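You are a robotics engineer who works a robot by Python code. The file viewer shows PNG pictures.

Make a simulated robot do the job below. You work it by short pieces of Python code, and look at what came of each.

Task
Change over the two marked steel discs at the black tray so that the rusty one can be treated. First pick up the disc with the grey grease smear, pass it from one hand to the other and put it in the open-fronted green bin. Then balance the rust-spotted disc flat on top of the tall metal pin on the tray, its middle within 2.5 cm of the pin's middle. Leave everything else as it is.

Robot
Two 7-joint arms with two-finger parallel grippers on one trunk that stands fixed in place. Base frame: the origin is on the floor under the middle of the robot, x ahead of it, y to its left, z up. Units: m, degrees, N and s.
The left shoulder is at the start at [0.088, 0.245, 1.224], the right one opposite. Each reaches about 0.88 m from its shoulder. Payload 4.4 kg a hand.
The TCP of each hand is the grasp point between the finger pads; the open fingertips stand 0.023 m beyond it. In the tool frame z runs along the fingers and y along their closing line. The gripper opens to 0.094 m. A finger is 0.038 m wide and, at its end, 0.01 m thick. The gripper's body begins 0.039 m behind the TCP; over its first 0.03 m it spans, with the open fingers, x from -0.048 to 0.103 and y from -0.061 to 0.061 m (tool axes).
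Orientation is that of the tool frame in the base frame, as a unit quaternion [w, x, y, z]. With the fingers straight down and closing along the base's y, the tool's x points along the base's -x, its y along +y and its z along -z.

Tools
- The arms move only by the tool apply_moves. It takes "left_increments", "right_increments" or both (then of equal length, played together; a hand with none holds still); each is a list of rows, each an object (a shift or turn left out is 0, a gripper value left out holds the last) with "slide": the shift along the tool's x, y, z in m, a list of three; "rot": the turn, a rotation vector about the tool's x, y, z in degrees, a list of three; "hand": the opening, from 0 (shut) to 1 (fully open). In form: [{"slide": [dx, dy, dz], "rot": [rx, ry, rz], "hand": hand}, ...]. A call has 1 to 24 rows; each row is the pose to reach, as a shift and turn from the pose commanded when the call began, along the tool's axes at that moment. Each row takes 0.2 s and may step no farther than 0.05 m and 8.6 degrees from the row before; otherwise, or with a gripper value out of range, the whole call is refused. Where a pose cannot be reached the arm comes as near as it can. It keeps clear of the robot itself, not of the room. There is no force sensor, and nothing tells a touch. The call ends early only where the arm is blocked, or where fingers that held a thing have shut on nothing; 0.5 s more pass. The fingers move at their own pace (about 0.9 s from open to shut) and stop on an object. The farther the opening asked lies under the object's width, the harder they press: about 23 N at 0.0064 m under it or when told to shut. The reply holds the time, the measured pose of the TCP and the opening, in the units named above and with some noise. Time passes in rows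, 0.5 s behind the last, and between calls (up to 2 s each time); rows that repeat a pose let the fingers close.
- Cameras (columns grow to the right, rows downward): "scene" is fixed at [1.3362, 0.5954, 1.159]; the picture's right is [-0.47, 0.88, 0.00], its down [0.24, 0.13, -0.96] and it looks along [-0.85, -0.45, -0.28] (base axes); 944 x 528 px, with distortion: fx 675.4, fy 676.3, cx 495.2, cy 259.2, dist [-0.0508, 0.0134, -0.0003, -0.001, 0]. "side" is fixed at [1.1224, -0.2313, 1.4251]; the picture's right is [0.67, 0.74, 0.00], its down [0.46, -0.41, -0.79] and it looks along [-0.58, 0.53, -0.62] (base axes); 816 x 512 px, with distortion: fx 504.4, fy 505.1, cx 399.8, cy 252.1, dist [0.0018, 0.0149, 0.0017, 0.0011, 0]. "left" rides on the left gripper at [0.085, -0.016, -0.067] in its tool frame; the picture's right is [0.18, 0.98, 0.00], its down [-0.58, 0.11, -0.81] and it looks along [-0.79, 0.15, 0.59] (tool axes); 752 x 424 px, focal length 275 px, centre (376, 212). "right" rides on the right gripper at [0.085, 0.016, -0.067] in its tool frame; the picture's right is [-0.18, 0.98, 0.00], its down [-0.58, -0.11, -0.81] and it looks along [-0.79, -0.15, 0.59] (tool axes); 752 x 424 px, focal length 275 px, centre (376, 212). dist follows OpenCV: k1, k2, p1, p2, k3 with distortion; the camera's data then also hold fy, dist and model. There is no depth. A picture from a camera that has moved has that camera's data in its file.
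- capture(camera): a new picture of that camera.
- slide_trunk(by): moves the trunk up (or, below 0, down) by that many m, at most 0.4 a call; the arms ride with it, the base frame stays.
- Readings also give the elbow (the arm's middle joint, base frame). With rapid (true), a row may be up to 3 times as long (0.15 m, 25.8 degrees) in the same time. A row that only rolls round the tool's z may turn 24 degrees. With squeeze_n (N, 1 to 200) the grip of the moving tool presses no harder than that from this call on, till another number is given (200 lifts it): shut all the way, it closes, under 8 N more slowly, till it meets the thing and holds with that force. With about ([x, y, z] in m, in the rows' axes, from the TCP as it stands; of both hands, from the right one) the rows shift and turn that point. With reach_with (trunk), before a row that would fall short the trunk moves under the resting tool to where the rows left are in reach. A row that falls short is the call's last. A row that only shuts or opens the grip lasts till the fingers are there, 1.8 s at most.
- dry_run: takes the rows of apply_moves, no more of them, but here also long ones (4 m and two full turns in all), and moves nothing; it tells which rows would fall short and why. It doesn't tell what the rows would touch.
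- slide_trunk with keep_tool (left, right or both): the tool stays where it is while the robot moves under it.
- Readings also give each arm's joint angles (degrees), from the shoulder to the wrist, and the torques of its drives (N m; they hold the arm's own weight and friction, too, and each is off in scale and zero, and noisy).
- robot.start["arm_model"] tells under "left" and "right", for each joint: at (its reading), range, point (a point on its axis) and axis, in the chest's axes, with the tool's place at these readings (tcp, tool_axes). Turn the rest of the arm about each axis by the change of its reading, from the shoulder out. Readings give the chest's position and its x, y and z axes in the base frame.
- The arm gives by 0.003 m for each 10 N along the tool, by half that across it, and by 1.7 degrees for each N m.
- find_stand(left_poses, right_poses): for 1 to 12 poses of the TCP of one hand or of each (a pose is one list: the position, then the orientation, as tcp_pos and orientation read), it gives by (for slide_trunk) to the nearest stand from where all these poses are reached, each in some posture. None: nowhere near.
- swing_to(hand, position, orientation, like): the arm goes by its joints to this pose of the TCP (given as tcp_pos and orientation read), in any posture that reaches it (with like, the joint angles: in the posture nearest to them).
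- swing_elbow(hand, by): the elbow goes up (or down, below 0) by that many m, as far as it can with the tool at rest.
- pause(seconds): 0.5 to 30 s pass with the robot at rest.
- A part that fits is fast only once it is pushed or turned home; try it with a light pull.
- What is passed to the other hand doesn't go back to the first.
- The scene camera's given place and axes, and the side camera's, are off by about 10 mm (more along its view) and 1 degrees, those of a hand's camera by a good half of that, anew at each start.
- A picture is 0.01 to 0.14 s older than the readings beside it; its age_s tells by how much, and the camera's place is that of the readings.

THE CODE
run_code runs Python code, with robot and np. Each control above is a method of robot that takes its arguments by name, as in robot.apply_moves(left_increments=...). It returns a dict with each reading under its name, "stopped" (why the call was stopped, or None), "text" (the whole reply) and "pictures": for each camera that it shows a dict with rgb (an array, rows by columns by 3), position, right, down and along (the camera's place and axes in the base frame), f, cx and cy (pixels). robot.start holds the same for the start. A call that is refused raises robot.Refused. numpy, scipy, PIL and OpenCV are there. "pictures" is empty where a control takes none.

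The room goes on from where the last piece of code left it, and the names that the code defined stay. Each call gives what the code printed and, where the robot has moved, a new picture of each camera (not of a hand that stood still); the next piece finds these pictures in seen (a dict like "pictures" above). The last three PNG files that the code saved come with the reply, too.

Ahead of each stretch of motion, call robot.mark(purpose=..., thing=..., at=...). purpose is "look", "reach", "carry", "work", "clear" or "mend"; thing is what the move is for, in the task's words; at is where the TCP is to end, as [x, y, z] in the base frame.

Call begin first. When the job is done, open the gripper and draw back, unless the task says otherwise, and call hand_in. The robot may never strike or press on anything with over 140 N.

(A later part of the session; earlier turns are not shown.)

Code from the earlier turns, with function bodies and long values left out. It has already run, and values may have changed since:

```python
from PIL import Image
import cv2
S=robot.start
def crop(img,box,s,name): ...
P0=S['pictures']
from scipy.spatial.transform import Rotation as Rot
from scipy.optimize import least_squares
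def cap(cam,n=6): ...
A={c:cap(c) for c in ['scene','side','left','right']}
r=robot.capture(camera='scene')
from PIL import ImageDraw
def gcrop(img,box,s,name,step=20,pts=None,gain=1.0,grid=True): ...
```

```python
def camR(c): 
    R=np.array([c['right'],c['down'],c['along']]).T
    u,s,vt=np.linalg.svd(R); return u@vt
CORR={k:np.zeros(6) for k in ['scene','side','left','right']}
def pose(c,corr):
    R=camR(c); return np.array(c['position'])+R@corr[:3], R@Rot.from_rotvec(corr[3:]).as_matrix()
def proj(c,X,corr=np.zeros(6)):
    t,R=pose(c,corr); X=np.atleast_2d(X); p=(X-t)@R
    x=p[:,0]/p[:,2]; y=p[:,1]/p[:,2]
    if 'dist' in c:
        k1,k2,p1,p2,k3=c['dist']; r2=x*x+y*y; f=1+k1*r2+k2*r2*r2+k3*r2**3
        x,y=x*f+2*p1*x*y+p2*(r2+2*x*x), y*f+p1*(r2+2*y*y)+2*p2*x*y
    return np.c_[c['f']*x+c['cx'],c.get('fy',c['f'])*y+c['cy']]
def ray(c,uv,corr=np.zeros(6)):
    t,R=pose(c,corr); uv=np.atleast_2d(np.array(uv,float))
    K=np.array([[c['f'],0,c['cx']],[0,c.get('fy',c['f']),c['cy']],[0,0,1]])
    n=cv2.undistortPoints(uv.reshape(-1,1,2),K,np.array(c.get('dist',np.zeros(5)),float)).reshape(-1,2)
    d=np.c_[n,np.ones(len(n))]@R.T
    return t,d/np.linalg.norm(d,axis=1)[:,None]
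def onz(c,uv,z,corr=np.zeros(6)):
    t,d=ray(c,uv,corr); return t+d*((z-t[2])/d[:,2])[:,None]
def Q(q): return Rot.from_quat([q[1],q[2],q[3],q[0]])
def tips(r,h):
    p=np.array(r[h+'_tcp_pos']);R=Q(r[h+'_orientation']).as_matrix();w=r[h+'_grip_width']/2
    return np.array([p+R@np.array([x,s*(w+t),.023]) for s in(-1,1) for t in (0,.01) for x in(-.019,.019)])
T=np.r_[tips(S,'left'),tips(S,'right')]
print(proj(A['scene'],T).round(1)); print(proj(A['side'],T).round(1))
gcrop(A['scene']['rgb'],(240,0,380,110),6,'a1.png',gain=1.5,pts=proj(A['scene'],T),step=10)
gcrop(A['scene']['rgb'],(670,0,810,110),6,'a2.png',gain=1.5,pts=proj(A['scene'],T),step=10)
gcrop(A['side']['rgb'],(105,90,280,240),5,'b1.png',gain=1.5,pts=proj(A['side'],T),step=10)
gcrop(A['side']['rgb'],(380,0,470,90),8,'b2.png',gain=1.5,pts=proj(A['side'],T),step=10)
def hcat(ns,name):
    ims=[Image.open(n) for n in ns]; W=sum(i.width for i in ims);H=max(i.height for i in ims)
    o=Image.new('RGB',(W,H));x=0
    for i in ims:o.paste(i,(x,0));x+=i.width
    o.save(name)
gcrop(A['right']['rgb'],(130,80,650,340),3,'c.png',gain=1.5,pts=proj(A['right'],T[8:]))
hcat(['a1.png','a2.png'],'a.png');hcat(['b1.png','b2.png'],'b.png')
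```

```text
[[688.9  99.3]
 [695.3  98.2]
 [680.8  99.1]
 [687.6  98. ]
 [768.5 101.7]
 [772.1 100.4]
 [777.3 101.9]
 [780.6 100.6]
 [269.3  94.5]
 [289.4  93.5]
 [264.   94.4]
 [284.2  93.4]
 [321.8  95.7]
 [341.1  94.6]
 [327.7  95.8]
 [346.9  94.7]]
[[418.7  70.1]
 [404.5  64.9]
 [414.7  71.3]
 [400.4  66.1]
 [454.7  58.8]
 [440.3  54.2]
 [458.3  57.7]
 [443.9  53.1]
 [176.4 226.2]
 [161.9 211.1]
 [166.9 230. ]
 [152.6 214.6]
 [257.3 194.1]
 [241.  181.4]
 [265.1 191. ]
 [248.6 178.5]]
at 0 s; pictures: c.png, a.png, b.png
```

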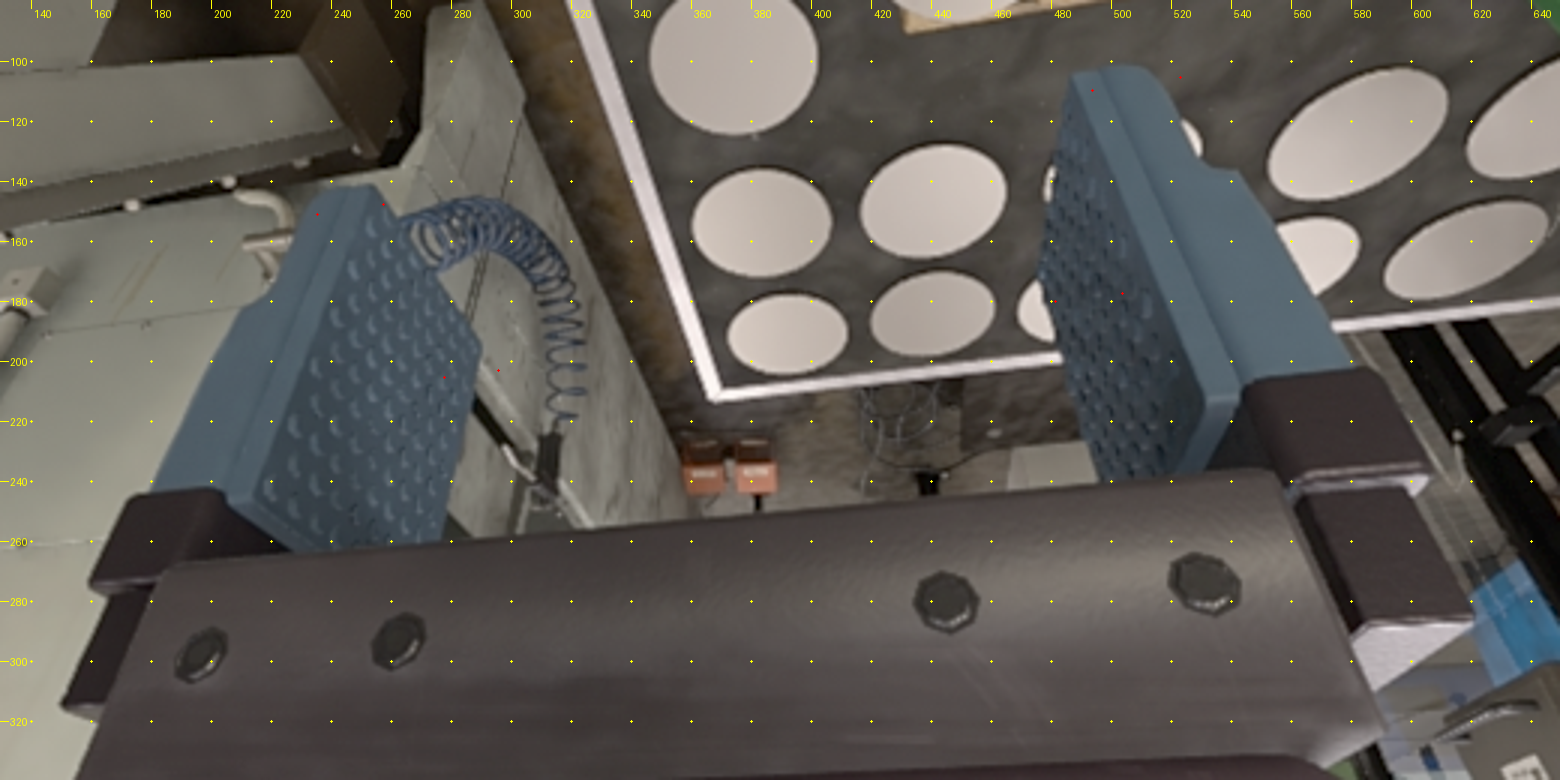

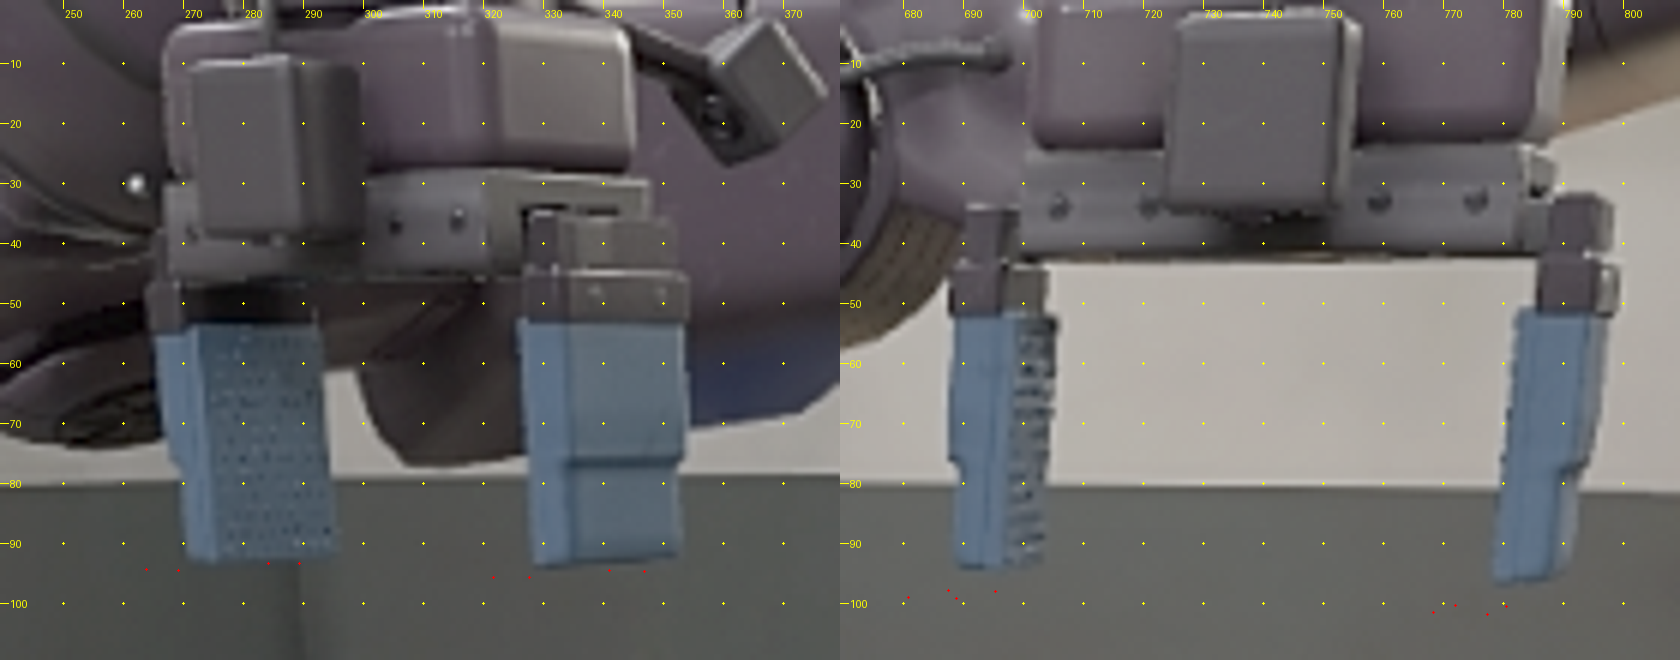

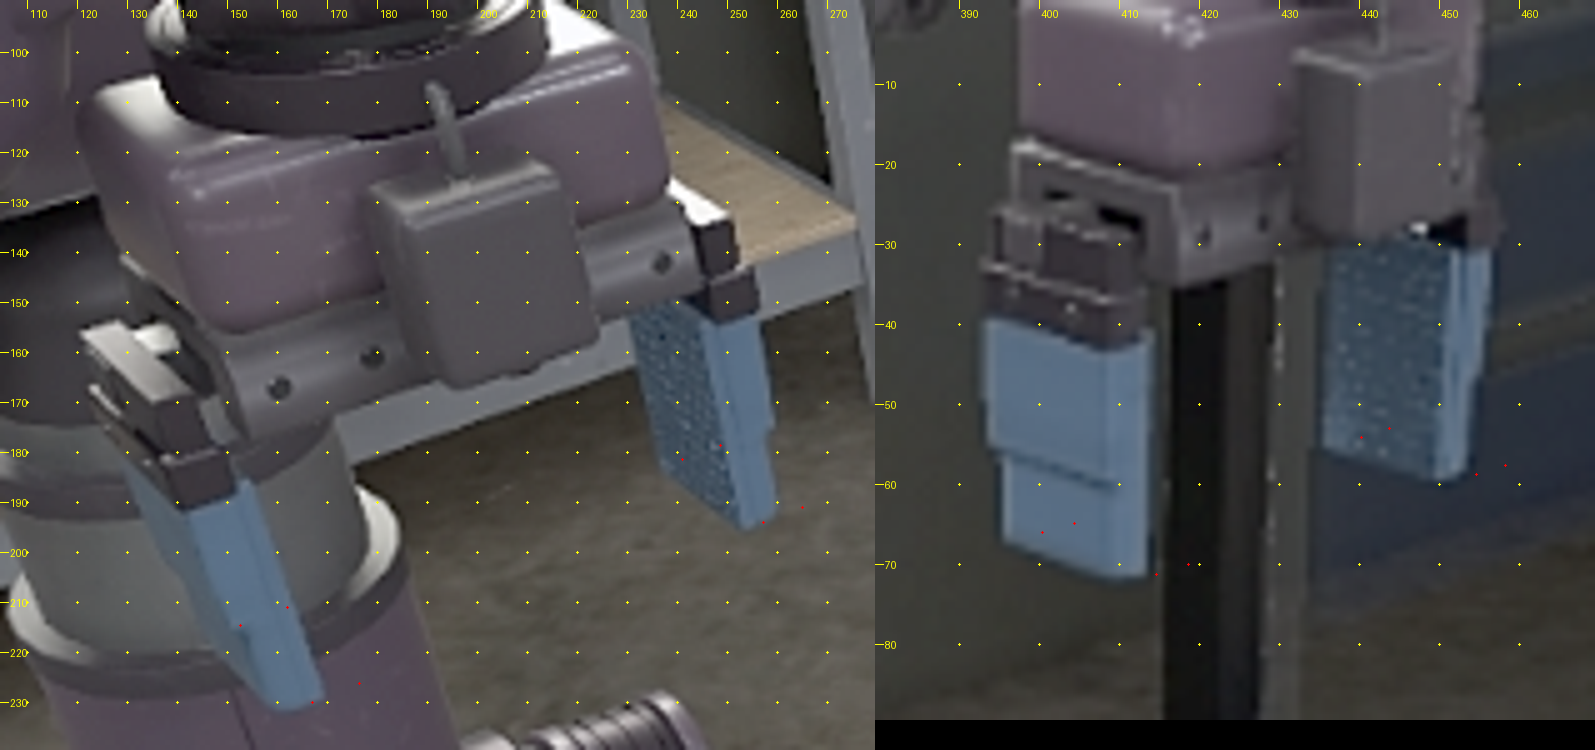

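```python
known=[('scene',0,(696.5,94.6)),('scene',1,(702.8,93.5)),('scene',2,(688.3,94.3)),('scene',4,(778,96.3)),('scene',7,(790.5,95)),
('scene',8,(275.7,93.4)),('scene',9,(295.3,92.5)),('scene',10,(270.5,93.2)),('scene',12,(328,94)),('scene',15,(353.2,92.8)),
('side',0,(413.5,71.2)),('side',3,(395.5,67.3)),('side',4,(449.7,59.8)),('side',5,(435.5,55.3)),('side',6,(453.5,58.8)),
('side',8,(169.5,229)),('side',10,(160.3,232.5)),('side',12,(253,196)),('side',13,(236.5,183)),('side',14,(260.3,193)),
('right',9,(254,141)),('right',8,(290,196)),('right',13,(486,104)),('right',12,(475,170)),
('left',1,(259,112)),('left',0,(270.5,175)),('left',5,(478.5,146.5)),('left',4,(445.5,199))]
pts={
'rA':dict(side=(362.5,398),right=(464.5,36.5),scene=(339.7,375),left=(123.5,117)),
'rB':dict(side=(371,425),right=(449,69),scene=(303.3,385),left=(124,134.7)),
'pal++t':dict(side=(472,386.5),scene=(398,453.5),right=(556.5,68.5)),
'pal+-t':dict(side=(378.5,466),scene=(264,411.5),right=(431.5,90.5)),
'pal+-b':dict(side=(379,481),scene=(267,441.5)),
'pal++b':dict(side=(470,402),scene=(397.5,488.5)),
'tray--':dict(side=(182,471),scene=(275,348.5)),
'tray-+':dict(side=(541.5,227.5),scene=(918.5,513.5),left=(476,100)),
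'tray++':dict(left=(399.5,247),right=(703,175.5)),
'tray+-':dict(left=(127.5,222.5),right=(367,213.5)),
'bin+-':dict(side=(582.5,319),scene=(513.5,464.5),left=(303.5,212.5),right=(676.5,117.5)),
'bin++':dict(side=(627,279),scene=(691.5,519),left=(367,218.5)),
'bin--':dict(side=(472,253),scene=(609,362.5),left=(301.5,132)),
'bin-+':dict(side=(519.5,223.5),scene=(745,390),left=(387,144)),
'binb+-':dict(side=(566,366.5),right=(636.5,75.5)),
'binb--':dict(side=(469.5,301),left=(313,93.5)),
}
def tri(obs,cams=None,corr=None):
    cams=cams or A; corr=corr or CORR
    M=np.zeros((3,3));b=np.zeros(3)
    for k,uv in obs.items():
        t,d=ray(cams[k],uv,corr[k]);d=d[0];Pm=np.eye(3)-np.outer(d,d);M+=Pm;b+=Pm@t
    return np.linalg.solve(M,b)
CN=['scene','side','left','right']
sig={'scene':np.r_[.01,.01,.015,[np.radians(1)]*3],'side':np.r_[.01,.01,.015,[np.radians(1)]*3],'left':np.r_[.005,.005,.007,[np.radians(.6)]*3],'right':np.r_[.005,.005,.007,[np.radians(.6)]*3]}
names=list(pts)
def res(x):
    C={k:x[6*i:6*i+6] for i,k in enumerate(CN)};o=[C[k]/sig[k] for k in CN]
    for k,i,uv in known:o.append((proj(A[k],T[i],C[k])[0]-uv)/(0.7 if k in('scene','side') else 2.5))
    for j,n in enumerate(names):
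        X=x[24+3*j:27+3*j]
        for k,uv in pts[n].items():o.append((proj(A[k],X,C[k])[0]-uv)/(0.4 if n[0]=='r' else 1))
    return np.concatenate(o)
x0=np.r_[np.zeros(24),np.concatenate([tri(pts[n]) for n in names])]
sol=least_squares(res,x0,loss='soft_l1');x=sol.x
CORR={k:x[6*i:6*i+6].copy() for i,k in enumerate(CN)}
np.set_printoptions(precision=4,suppress=True,linewidth=160)
for k in CN:print(k,CORR[k][:3],np.degrees(CORR[k][3:]))
for j,n in enumerate(names):
    X=x[24+3*j:27+3*j];print(n,X,{k:(proj(A[k],X,CORR[k])[0]-uv).round(1).tolist() for k,uv in pts[n].items()})
for k,i,uv in known:print(k,i,(proj(A[k],T[i],CORR[k])[0]-uv).round(1))
print('grease',tri(dict(scene=(521.3,332),side=(429.3,273.3))))
print('pinbase',tri(dict(scene=(520.6,414),side=(427,317.5),left=(247.3,87.5))))
```

```text
scene [0.0056 0.0037 0.0054] [ 0.0619 -0.9563  0.2258]
side [-0.0018 -0.0005  0.0036] [0.1467 0.5775 0.2691]
left [ 0.0006  0.0018 -0.0096] [-0.0522  0.4317 -0.0782]
right [ 0.0011  0.0027 -0.002 ] [-0.3199  0.5379  0.1568]
rA [0.7403 0.0434 0.7791] {'side': [0.1, 0.1], 'right': [-0.0, -0.1], 'scene': [0.0, -0.1], 'left': [-0.0, 0.1]}
rB [0.7841 0.0232 0.7793] {'side': [-0.0, 0.1], 'right': [0.1, 0.1], 'scene': [0.1, 0.0], 'left': [-0.1, -0.0]}
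pal++t [0.8263 0.1984 0.7583] {'side': [0.3, -2.2], 'scene': [0.2, 0.2], 'right': [-2.2, 0.1]}
pal+-t [ 0.8284 -0.0017  0.7575] {'side': [-0.2, -0.0], 'scene': [-0.3, 0.0], 'right': [0.4, -0.2]}
pal+-b [ 0.8286 -0.0018  0.7166] {'side': [0.1, 0.2], 'scene': [0.1, -0.1]}
pal++b [0.8283 0.1962 0.7155] {'side': [-0.0, -0.0], 'scene': [-0.0, 0.0]}
tray-- [ 0.6236 -0.2032  0.7197] {'side': [-0.1, -0.6], 'scene': [-0.5, 0.4]}
tray-+ [0.6205 0.6957 0.7177] {'side': [0.3, 0.6], 'scene': [-0.3, -0.1], 'left': [1.3, 0.1]}
tray++ [1.2159 0.6936 0.7242] {'left': [-0.0, -0.0], 'right': [0.0, 0.0]}
tray+- [ 1.2174 -0.1999  0.7248] {'left': [-0.0, -0.2], 'right': [0.1, 0.2]}
bin+- [0.8969 0.3735 0.8388] {'side': [-0.3, -0.0], 'scene': [-0.3, 0.0], 'left': [0.9, 0.0], 'right': [0.1, 0.1]}
bin++ [0.8965 0.5204 0.8368] {'side': [0.1, 0.1], 'scene': [0.1, -0.0], 'left': [-0.5, -0.1]}
bin-- [0.6652 0.3734 0.8372] {'side': [0.3, 0.6], 'scene': [-0.2, -0.5], 'left': [0.5, -0.3]}
bin-+ [0.6647 0.5196 0.8365] {'side': [0.0, 0.1], 'scene': [-0.2, -0.1], 'left': [0.4, 0.0]}
binb+- [0.8939 0.3766 0.7157] {'side': [-0.0, 0.0], 'right': [0.0, 0.0]}
binb-- [0.6689 0.3761 0.7156] {'side': [-0.4, 0.1], 'left': [0.3, 0.3]}
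scene 0 [ 0.4 -0. ]
scene 1 [0.8 0. ]
scene 2 [0.5 0.1]
scene 4 [-0.3 -0.2]
scene 7 [-0.3  0.2]
scene 8 [-0.1  0. ]
scene 9 [ 0.5 -0.2]
scene 10 [-0.2  0.2]
scene 12 [-0.4 -0. ]
scene 15 [-0.3  0.1]
side 0 [ 0.4 -0.2]
side 3 [-0.  -0.2]
side 4 [ 0. -0.]
side 5 [-0.2 -0.1]
side 6 [-0.2 -0.1]
side 8 [ 1.  -0.2]
side 10 [0.5 0.1]
side 12 [-0.7 -0. ]
side 13 [-0.8  0.3]
side 14 [-0.2 -0.2]
right 9 [-0.7 -0.5]
right 8 [1.7 0.7]
right 13 [-0.5 -1.3]
right 12 [-0.3  3.1]
left 1 [ 0.3 -0.1]
left 0 [-0.1  1.6]
left 5 [-1.5 -0.7]
left 4 [-0.7 -1.1]
grease [0.6615 0.2621 0.8508]
pinbase [0.662  0.2619 0.7422]
at 0 s; pictures: none, as the robot has not moved
```

```python
from scipy.ndimage import map_coordinates, gaussian_filter
def circ(c,r,n=(0,0,1),th=None):
    n=np.array(n,float);n/=np.linalg.norm(n);a=np.array([1.,0,0]) if abs(n[0])<.9 else np.array([0,1.,0]);a=a-n*(a@n);a/=np.linalg.norm(a);b=np.cross(n,a)
    th=np.linspace(0,2*np.pi,72,endpoint=False) if th is None else th
    return np.array(c)+r*(np.outer(np.cos(th),a)+np.outer(np.sin(th),b))
def edges(cam,corr,c,r,n=(0,0,1),w=2.5,minG=6,sign=-1,N=72):
    th=np.linspace(0,2*np.pi,N,endpoint=False)
    u=proj(cam,circ(c,r,n,th),corr);u2=proj(cam,circ(c,r,n,th+.01),corr);t=u2-u;t/=np.linalg.norm(t,axis=1)[:,None]
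    nn=np.c_[t[:,1],-t[:,0]];cc=u.mean(0);nn*=np.sign(((u-cc)*nn).sum(1))[:,None]
    g=gaussian_filter(cam['rgb'].astype(float).mean(2),.5);s=np.arange(-w,w+.01,.1);out=[]
    H,W=g.shape
    for p,d in zip(u,nn):
        if not(w+1<p[0]<W-w-2 and w+1<p[1]<H-w-2):continue
        f=lambda o:map_coordinates(g,[p[1]+(s+o)*d[1],p[0]+(s+o)*d[0]],order=1)
        gr=(f(.6)-f(-.6)); gr=gr*sign if sign else abs(gr)
        i=gr.argmax()
        if gr[i]>minG and 0<i<len(s)-1:out.append(p+s[i]*d)
    return np.array(out).reshape(-1,2)
def cres(cam,corr,E,c,r,n=(0,0,1)):
    if len(E)==0:return np.zeros(0)
    n=np.array(n,float);n/=np.linalg.norm(n)
    u=proj(cam,circ(c,r,n,np.linspace(0,2*np.pi,361)),corr)
    D=((E[:,None]-u[None,:-1])**2).sum(2);i=D.argmin(1);t=u[i+1]-u[(i-1)%360];t/=np.linalg.norm(t,axis=1)[:,None]
    d=E-u[i];return d[:,0]*t[:,1]-d[:,1]*t[:,0]
def fitdisc(views,c,r,n=(0,0,1),fixr=False,freen=False,w=2.5,fixz=False):
    c=np.array(c,float);n=np.array(n,float)
    for it in range(4):
        Es=[edges(cam,corr,c,r,n,w=w if it<2 else min(w,2),sign=sg) for cam,corr,sg in views]
        r0=r;n0=n.copy();z0=c[2]
        def f(x):
            nn=Rot.from_rotvec(x[4:7]).apply(n0)
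            return np.r_[np.concatenate([cres(v[0],v[1],E,x[:3],x[3],nn) for v,E in zip(views,Es)]),(x[3]-r0)*(1e6 if fixr else 0),x[4:7]*(.1 if freen else 1e5),(x[2]-z0)*(1e6 if fixz else 0)]
        s=least_squares(f,np.r_[c,r,0,0,0],loss='soft_l1',f_scale=.3,x_scale=[.001]*4+[.01]*3);c=s.x[:3];r=s.x[3];n=Rot.from_rotvec(s.x[4:7]).apply(n0)
    print('disc',c,round(r,4),n,[(len(E),np.median(abs(cres(v[0],v[1],E,c,r,n))).round(2) if len(E) else None) for v,E in zip(views,Es)])
    return c,r,n
V=lambda ks,sg=-1,cams=None:[((cams or A)[k],CORR[k],sg) for k in ks]
cR,rR,_=fitdisc(V(CN),[.763,.026,.779],.055)
cG,rG,_=fitdisc(V(['scene','side','left']),[.6615,.262,.851],.055)
fitdisc(V(['scene','side','left','right']),onz(A['side'],(269.5,471),.72,CORR['side'])[0],.055,w=4)
fitdisc(V(['scene','right']),onz(A['right'],(374,99),.72,CORR['right'])[0],.055,w=4)
fitdisc(V(['side','right','left']),onz(A['side'],(599,421),.72,CORR['side'])[0],.055,w=4)
PP=np.r_[circ(cR,rR),circ(cR-[0,0,.008],rR),circ(cG,rG),circ(cG-[0,0,.008],rG),circ([.662,.262,.715],.02)[::3],circ([.662,.262,.742],.02)[::3],circ([.662,.262,.82],.012)[::3]]
gcrop(A['scene']['rgb'],(465,305,585,450),8,'a.png',gain=1.5,pts=proj(A['scene'],PP,CORR['scene']),step=10)
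gcrop(A['scene']['rgb'],(255,345,415,450),8,'b.png',gain=1.5,pts=proj(A['scene'],PP,CORR['scene']),step=10)
gcrop(A['side']['rgb'],(305,370,435,490),8,'c.png',gain=1.5,pts=proj(A['side'],PP,CORR['side']),step=10)
```

```text
disc [0.76   0.03   0.7781] 0.0543 [-0.  0.  1.] [(65, np.float64(0.39)), (71, np.float64(0.2)), (58, np.float64(0.31)), (69, np.float64(0.21))]
disc [0.662  0.2621 0.8522] 0.0546 [0. 0. 1.] [(71, np.float64(0.2)), (72, np.float64(0.2)), (47, np.float64(0.31))]
disc [ 0.7099 -0.1086  0.7234] 0.0543 [-0.  0.  1.] [(47, np.float64(0.3)), (72, np.float64(0.29)), (54, np.float64(0.4)), (45, np.float64(0.21))]
disc [ 0.8504 -0.1096  0.7238] 0.0544 [0. 0. 1.] [(72, np.float64(0.2)), (72, np.float64(0.2))]
disc [0.9895 0.3154 0.7241] 0.0547 [-0. -0.  1.] [(72, np.float64(0.19)), (72, np.float64(0.3)), (56, np.float64(0.3))]
at 0 s; pictures: a.png, b.png, c.png
```

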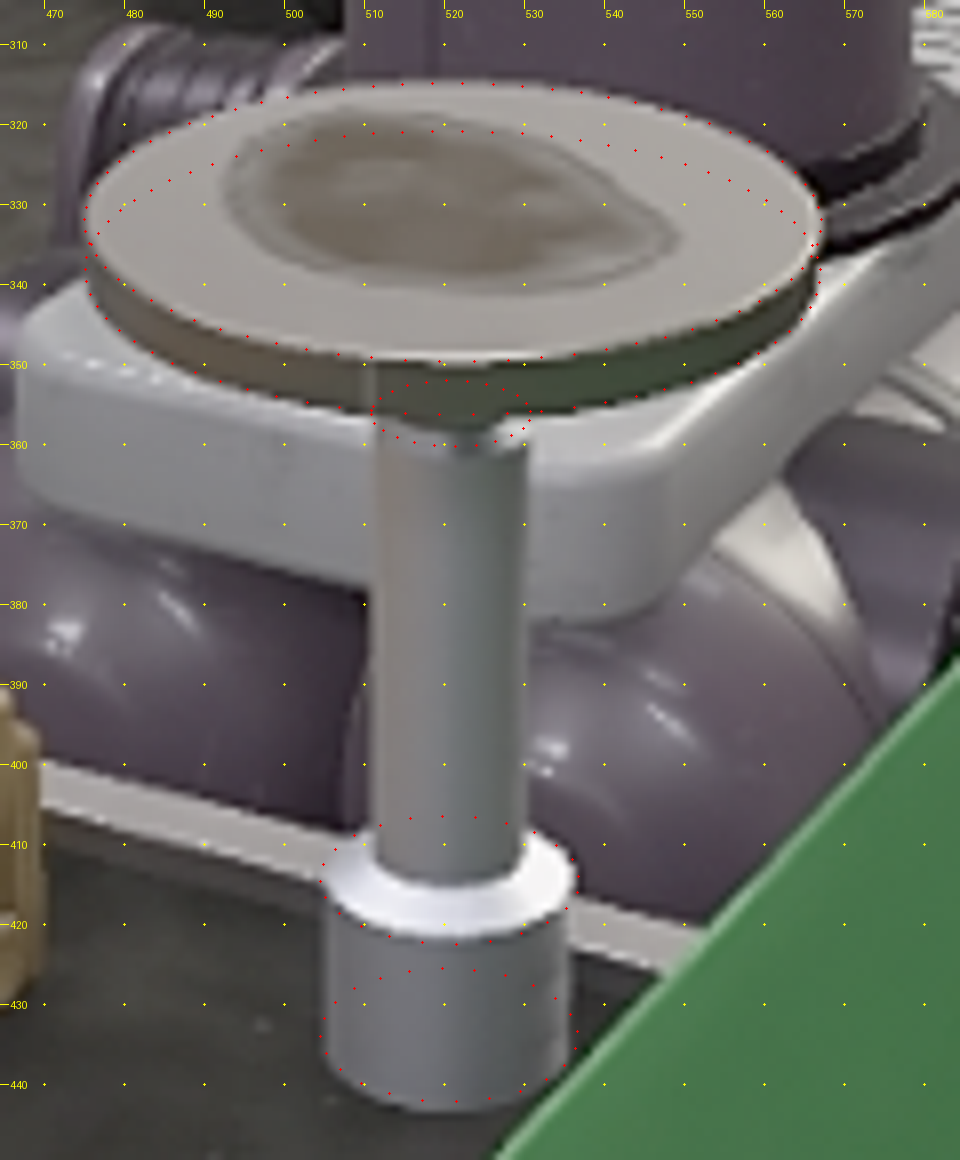

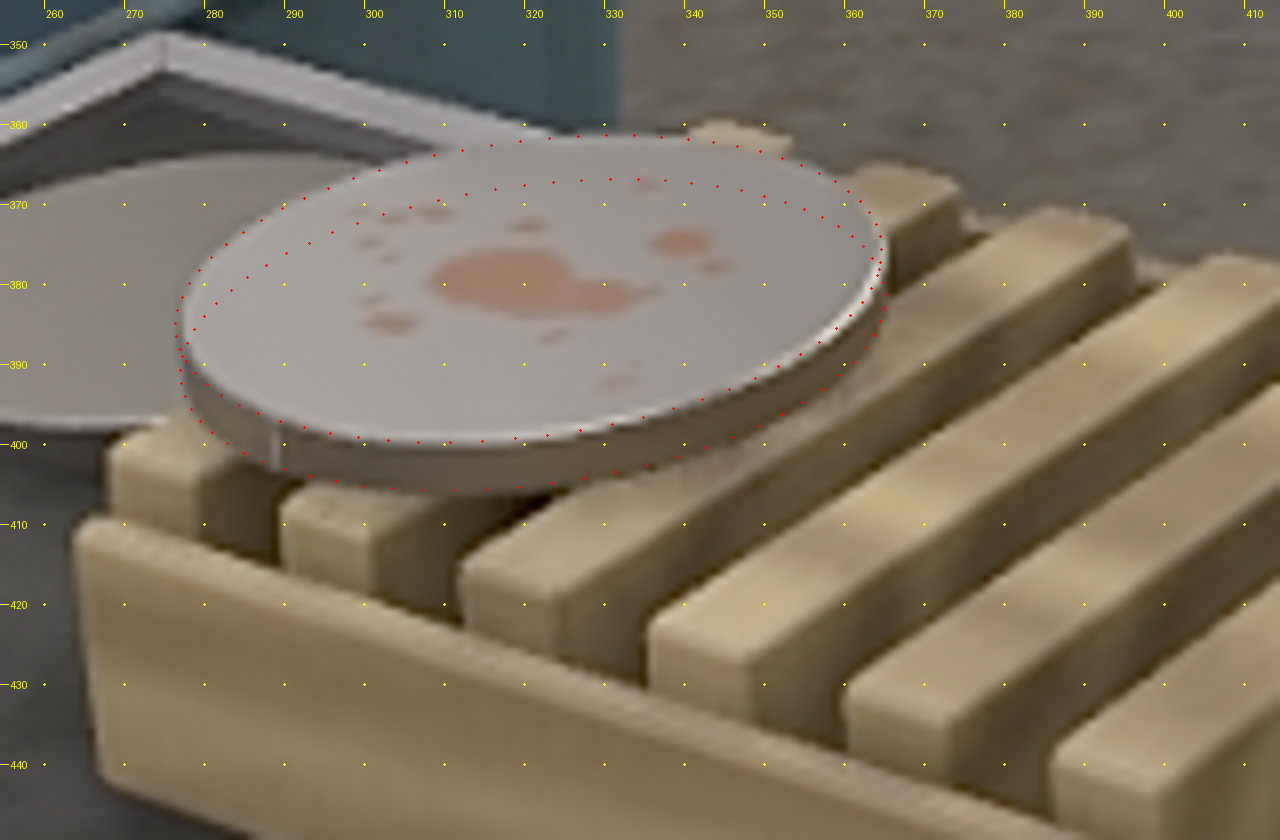

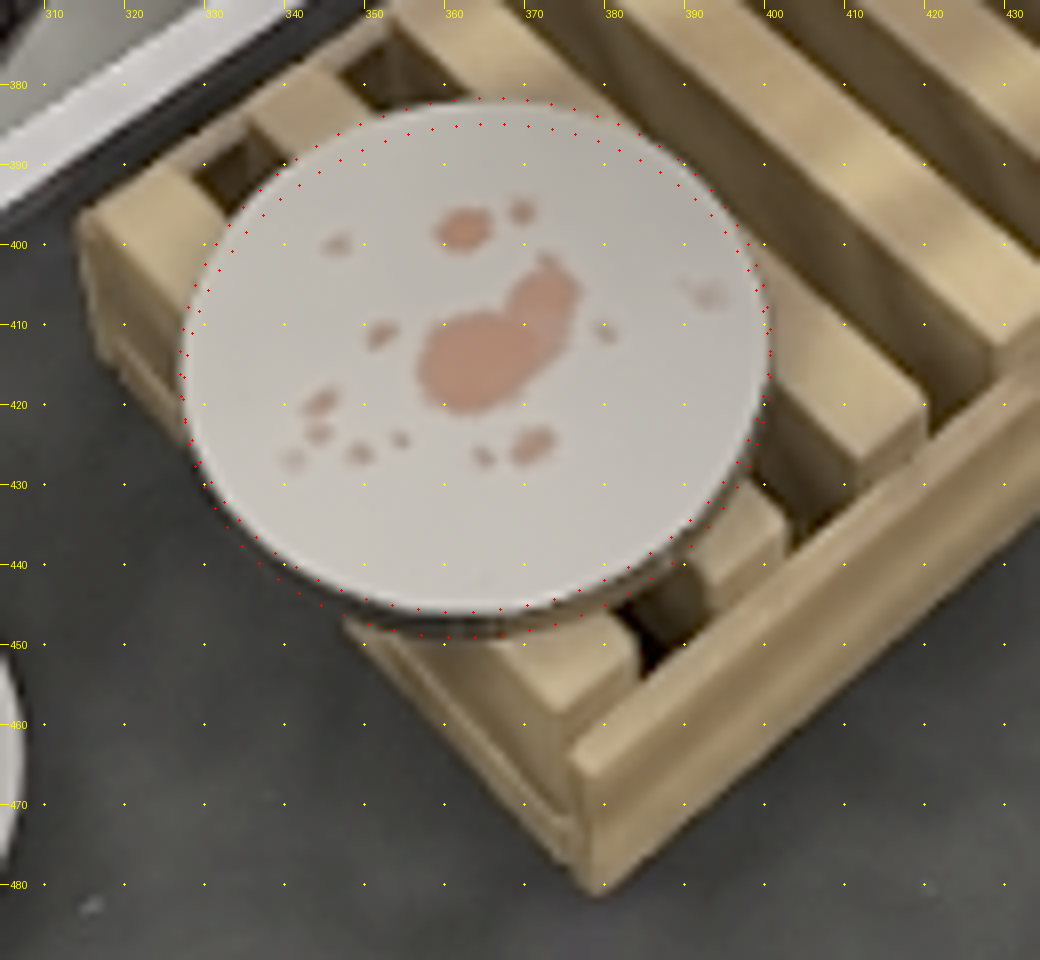

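```python
def frame(yaw,pitch,up):
    # tool z at yaw, pitched down; tool y up (+1) or down (-1)
    y,p=np.radians([yaw,pitch]);z=np.array([np.cos(y)*np.cos(p),np.sin(y)*np.cos(p),-np.sin(p)])
    Y=up*np.array([np.cos(y)*np.sin(p),np.sin(y)*np.sin(p),np.cos(p)])
    return np.array([np.cross(Y,z),Y,z]).T
def quat(R):
    q=Rot.from_matrix(R).as_quat();return [q[3],q[0],q[1],q[2]]
def PQ(p,R):return [float(v) for v in list(p)+quat(R)]
g=np.array([.662,.262,.848]);ru=np.array([.760,.030,.7745])
Rg=frame(55,0,1);Rr=frame(90,6,1);Rh=frame(65,0,1);Lh=frame(-65,0,-1);Lb=frame(0,60,-1);h=np.array([.60,.2,.95])
rp=[PQ(g-.052*Rg[:,2],Rg),PQ(ru+[0,-.057,.011],Rr),PQ(h-.052*Rh[:,2],Rh)]
lp=[PQ(h-.052*Lh[:,2],Lh),PQ([.75,.447,.81],Lb)]
for a in rp: print(robot.find_stand(right_poses=[a])['text'])
for a in lp: print(robot.find_stand(left_poses=[a])['text'])
try: print(robot.find_stand(left_poses=lp,right_poses=rp))
except Exception as e: print(e)
print(onz(A['right'],[(262,130),(275,83),(300,85),(207,10),(232,95)],0,CORR['right']))
for uv in [(120,90),(165,400),(0,430),(155,0),(0,260),(80,0)]:
    t,d=ray(A['scene'],uv,CORR['scene']);print(uv,[(t+d[0]*(y-t[1])/d[0][1]).round(2) for y in(-.3,-.5,-.7,-.9)])
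gcrop(A['side']['rgb'],(0,0,300,250),4,'a.png',gain=1.6)
gcrop(A['scene']['rgb'],(0,0,470,300),3,'b.png',gain=1.6)
gcrop(A['right']['rgb'],(0,0,400,300),3,'c.png',gain=1.6)
```

```text
by: -0.1
by: -0.2
by: 0.0
by: 0.0
by: -0.1
{'stopped': None, 'text': 'by: -0.2', 'by': -0.2, 'pictures': {}}
[[ 1.3539 -0.8066  0.    ]
 [ 1.1263 -0.6177  0.    ]
 [ 1.1559 -0.5097  0.    ]
 [ 0.8186 -0.734   0.    ]
 [ 1.1439 -0.8443  0.    ]]
(120, 90) [array([ 0.76, -0.3 ,  1.13]), array([ 0.63, -0.5 ,  1.13]), array([ 0.51, -0.7 ,  1.12]), array([ 0.38, -0.9 ,  1.12])]
(165, 400) [array([ 0.76, -0.3 ,  0.67]), array([ 0.64, -0.5 ,  0.56]), array([ 0.51, -0.7 ,  0.45]), array([ 0.39, -0.9 ,  0.34])]
(0, 430) [array([ 0.99, -0.3 ,  0.73]), array([ 0.91, -0.5 ,  0.63]), array([ 0.84, -0.7 ,  0.54]), array([ 0.76, -0.9 ,  0.44])]
(155, 0) [array([ 0.69, -0.3 ,  1.25]), array([ 0.55, -0.5 ,  1.27]), array([ 0.4, -0.7,  1.3]), array([ 0.26, -0.9 ,  1.32])]
(0, 260) [array([ 0.95, -0.3 ,  0.94]), array([ 0.86, -0.5 ,  0.89]), array([ 0.78, -0.7 ,  0.84]), array([ 0.69, -0.9 ,  0.8 ])]
(80, 0) [array([ 0.8 , -0.3 ,  1.25]), array([ 0.68, -0.5 ,  1.27]), array([ 0.56, -0.7 ,  1.29]), array([ 0.44, -0.9 ,  1.31])]
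at 0 s; pictures: scene, side, a.png, b.png, c.png
```

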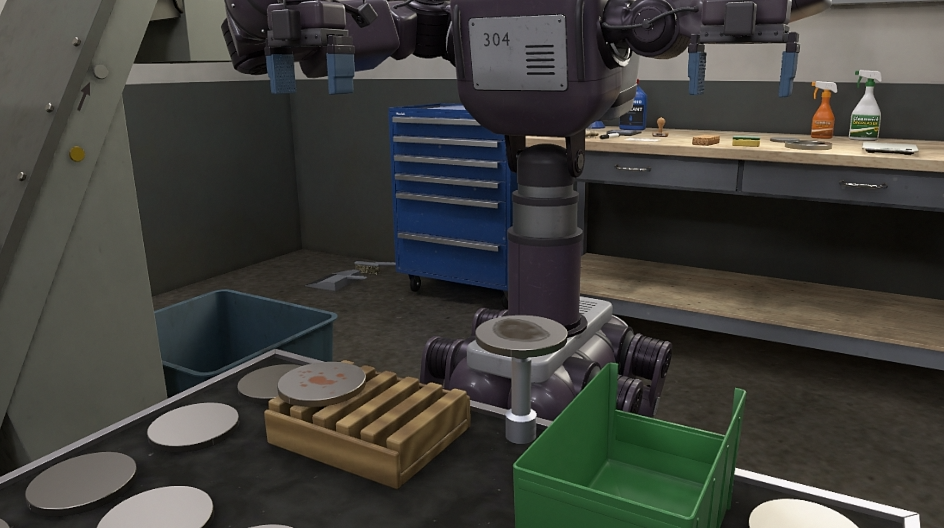

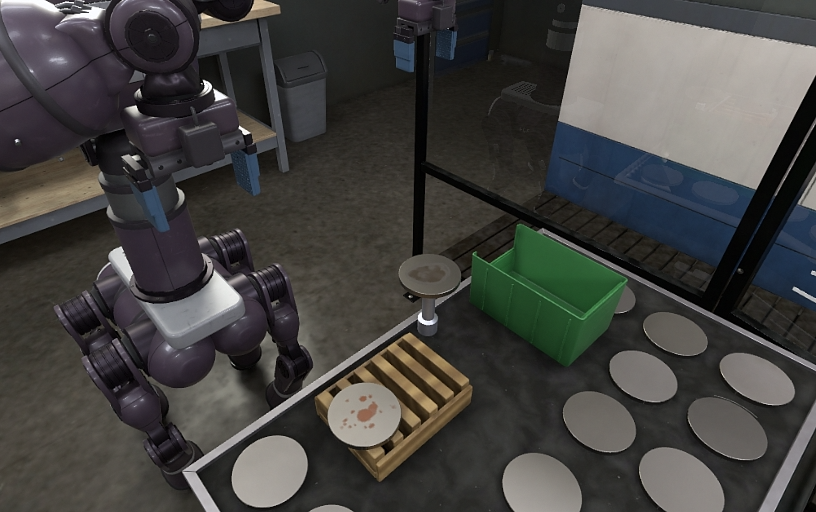

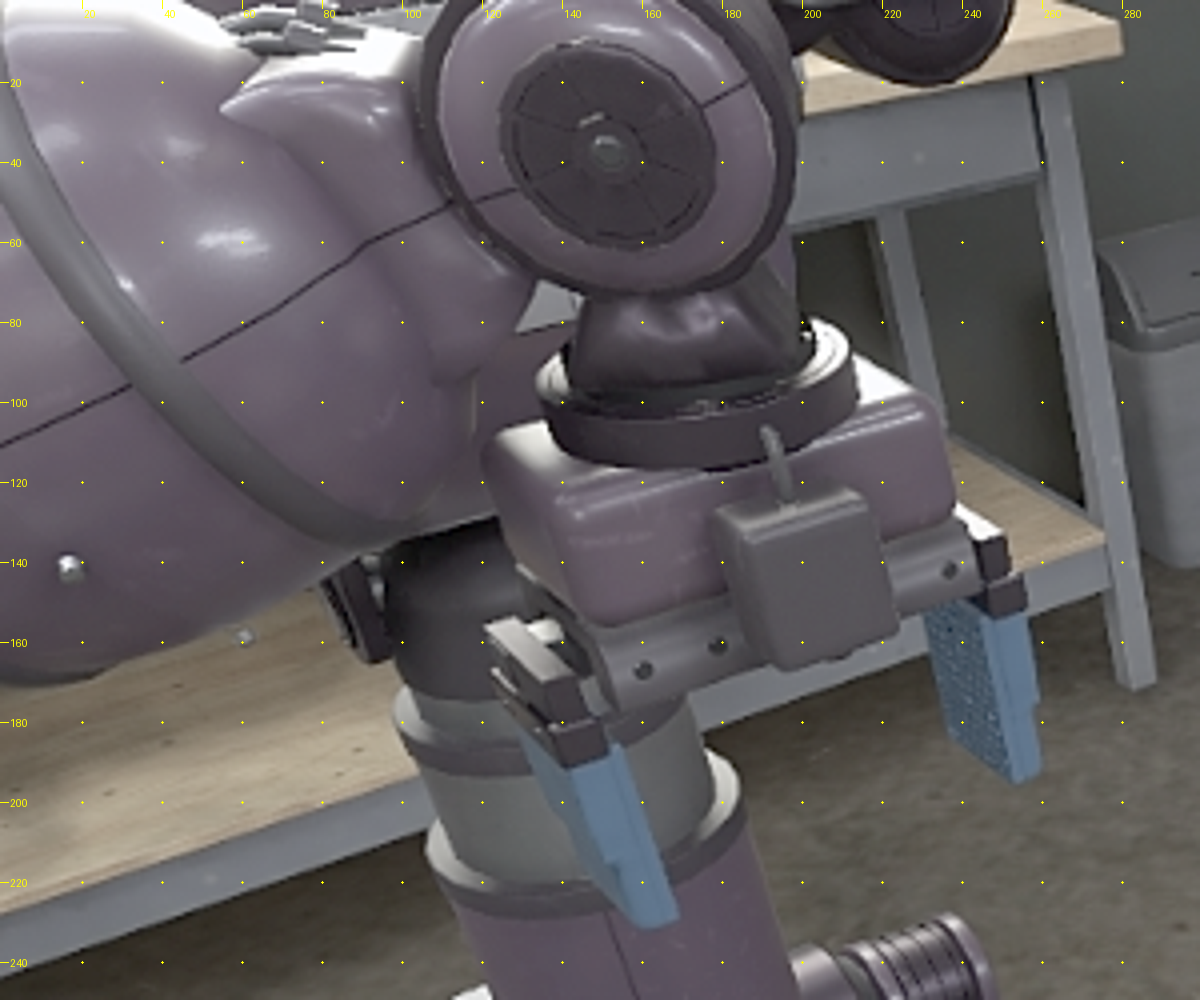

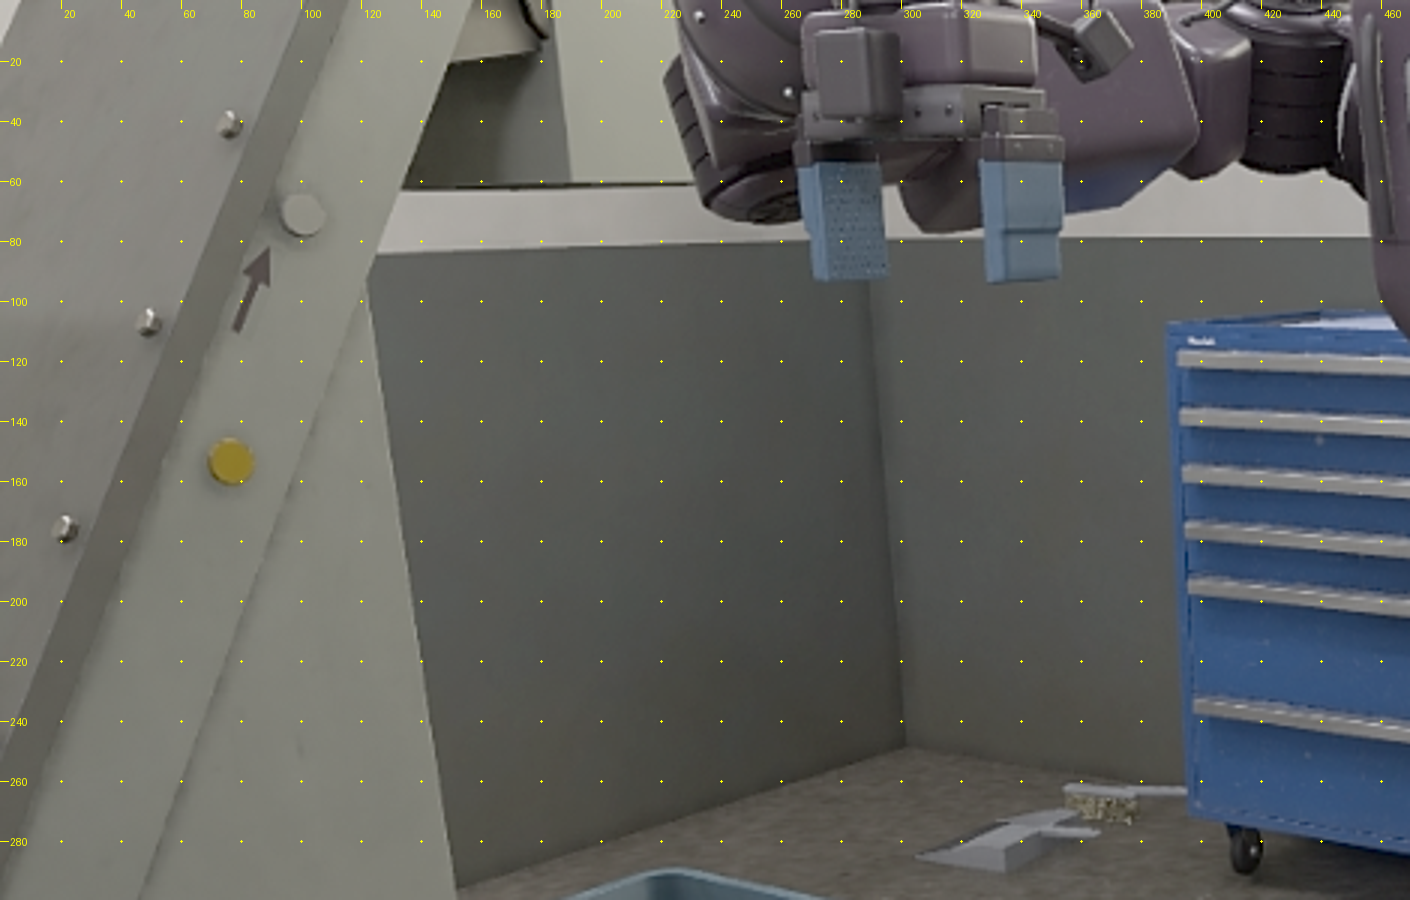

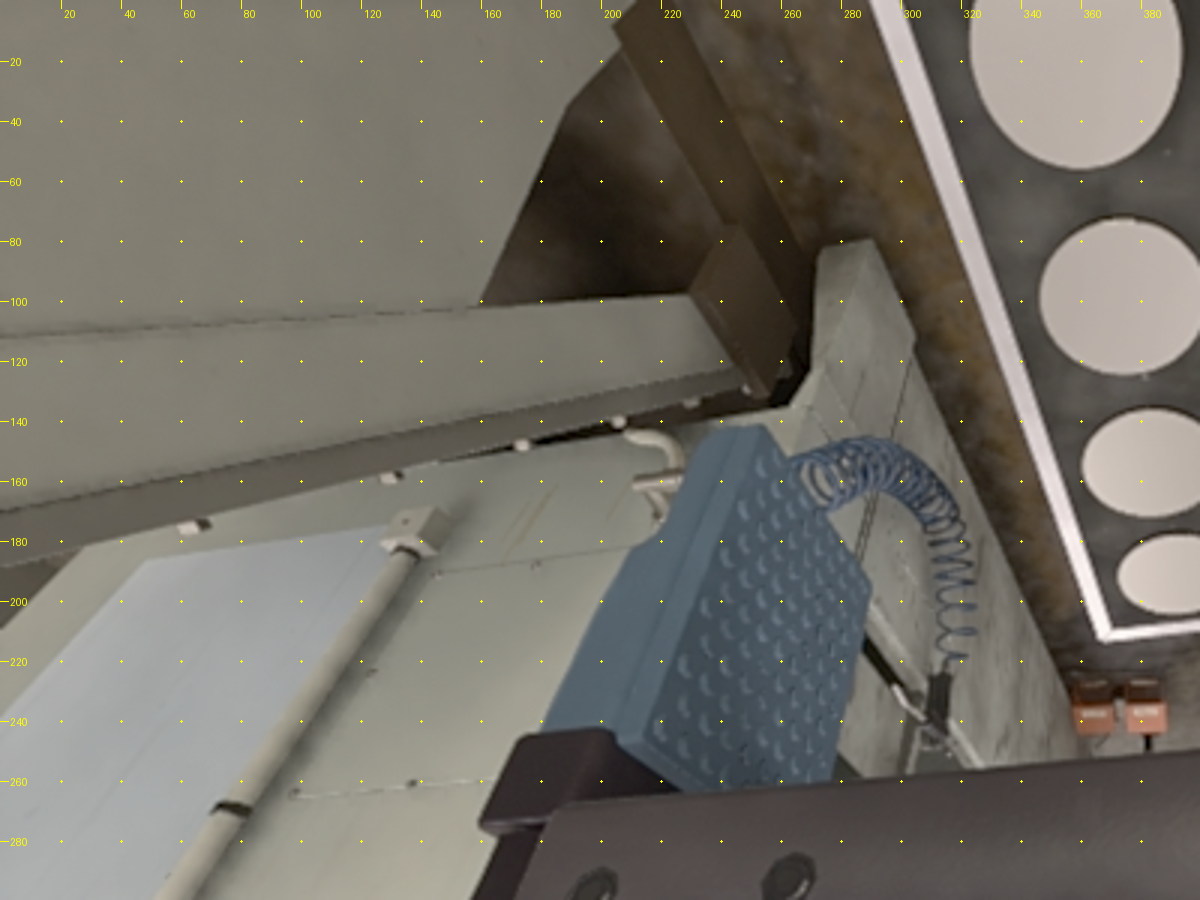

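```python
def plane(k,a,b):
    t,d=ray(A[k],[a,b],CORR[k]);n=np.cross(d[0],d[1]);return n/np.linalg.norm(n),t
n1,t1=plane('right',(0,112),(230,97))
t,d=ray(A['scene'],[(153,0),(45,300)],CORR['scene']);print([t+dd*((t1-t)@n1)/(dd@n1) for dd in d])
for dx in (0,.02,.04,.06,.1,.15):
    print(dx,robot.find_stand(right_poses=[PQ(ru+[dx,-.057,.011],Rr)])['text'])
AM=S['arm_model']
def chest(r): return np.array(r['chest position']),np.array(r['chest axes']).T
def fk(h,q,ch):
    m=AM[h];R=np.eye(3);t=np.zeros(3);J=[];Ax=[]
    for i in range(7):
        a=np.array(m['axis'][i]);a=a/np.linalg.norm(a);p=np.array(m['point'][i])
        J.append(R@p+t);Ax.append(R@a)
        Ri=Rot.from_rotvec(a*np.radians(q[i]-m['at'][i])).as_matrix()
        t=t+R@(p-Ri@p);R=R@Ri
    cp,cRm=ch
    return cp+cRm@(R@np.array(m['tcp'])+t),cRm@R@np.array(m['tool_axes']).T,cp+np.array(J)@cRm.T,np.array(Ax)@cRm.T
for h_ in('left','right'):
    o=fk(h_,S[h_+'_joint angles'],chest(S));print(o[0],o[1],o[2])
def cur(r,h):return np.array(r[h+'_tcp_pos']),Q(r[h+'_orientation']).as_matrix()
def rows(p0,R0,poses):
    o=[]
    for e in poses:
        d={'slide':[float(v) for v in R0.T@(e[0]-p0)],'rot':[float(v) for v in Rot.from_matrix(R0.T@e[1]).as_rotvec(degrees=True)]}
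        if len(e)>2 and e[2] is not None:d['hand']=float(e[2])
        o.append(d)
    return o
print(robot.dry_run(right_increments=rows(*cur(S,'right'),[(g-.12*Rg[:,2]+[0,0,.2],Rg)]),left_increments=rows(*cur(S,'left'),[(h-.15*Lh[:,2]+[0,0,.2],Lh)])))
# gripper geometry
pr,Rr0=cur(S,'right')
def box(x,y,z):return np.array([[a,b,c] for a in x for b in y for c in z])
B=np.r_[box((-.03,.03),(-.048,.048),(-.039,-.06,-.09)),box((.065,.103),(-.002,.034),(-.055,-.095))]
gcrop(A['scene']['rgb'],(240,0,390,70),8,'a.png',gain=1.5,pts=proj(A['scene'],pr+B@Rr0.T,CORR['scene']),step=10)
gcrop(A['side']['rgb'],(105,70,280,240),5,'b.png',gain=1.5,pts=proj(A['side'],pr+B@Rr0.T,CORR['side']),step=10)
```

```text
[array([ 0.4337, -0.6624,  1.2916]), array([ 0.7369, -0.6566,  0.7639])]
0 by: -0.2
0.02 by: -0.2
0.04 by: -0.2
0.06 by: -0.2
0.1 by: -0.2
0.15 by: None
[0.4458 0.4528 1.1451] [[-1.      0.0013 -0.0005]
 [ 0.0013  1.      0.0005]
 [ 0.0005  0.0006 -1.    ]] [[0.0832 0.1708 1.2246]
 [0.0871 0.2447 1.2244]
 [0.0915 0.3521 1.2567]
 [0.1333 0.6012 1.3336]
 [0.2443 0.5712 1.331 ]
 [0.4459 0.4527 1.3071]
 [0.4458 0.4527 1.2521]]
[ 0.6312 -0.0707  1.1467] [[-1.      0.0005 -0.001 ]
 [ 0.0005  1.      0.0003]
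 [ 0.001   0.0004 -1.    ]] [[ 0.0831 -0.1708  1.2246]
 [ 0.107  -0.2391  1.2399]
 [ 0.2098 -0.2821  1.2262]
 [ 0.4625 -0.3552  1.2041]
 [ 0.5362 -0.2725  1.2349]
 [ 0.6314 -0.0707  1.3087]
 [ 0.6313 -0.0707  1.2537]]
{'stopped': None, 'text': 'every row is in reach', 'every row is in reach': '', 'pictures': {}}
at 0 s; pictures: scene, side, a.png, b.png
```

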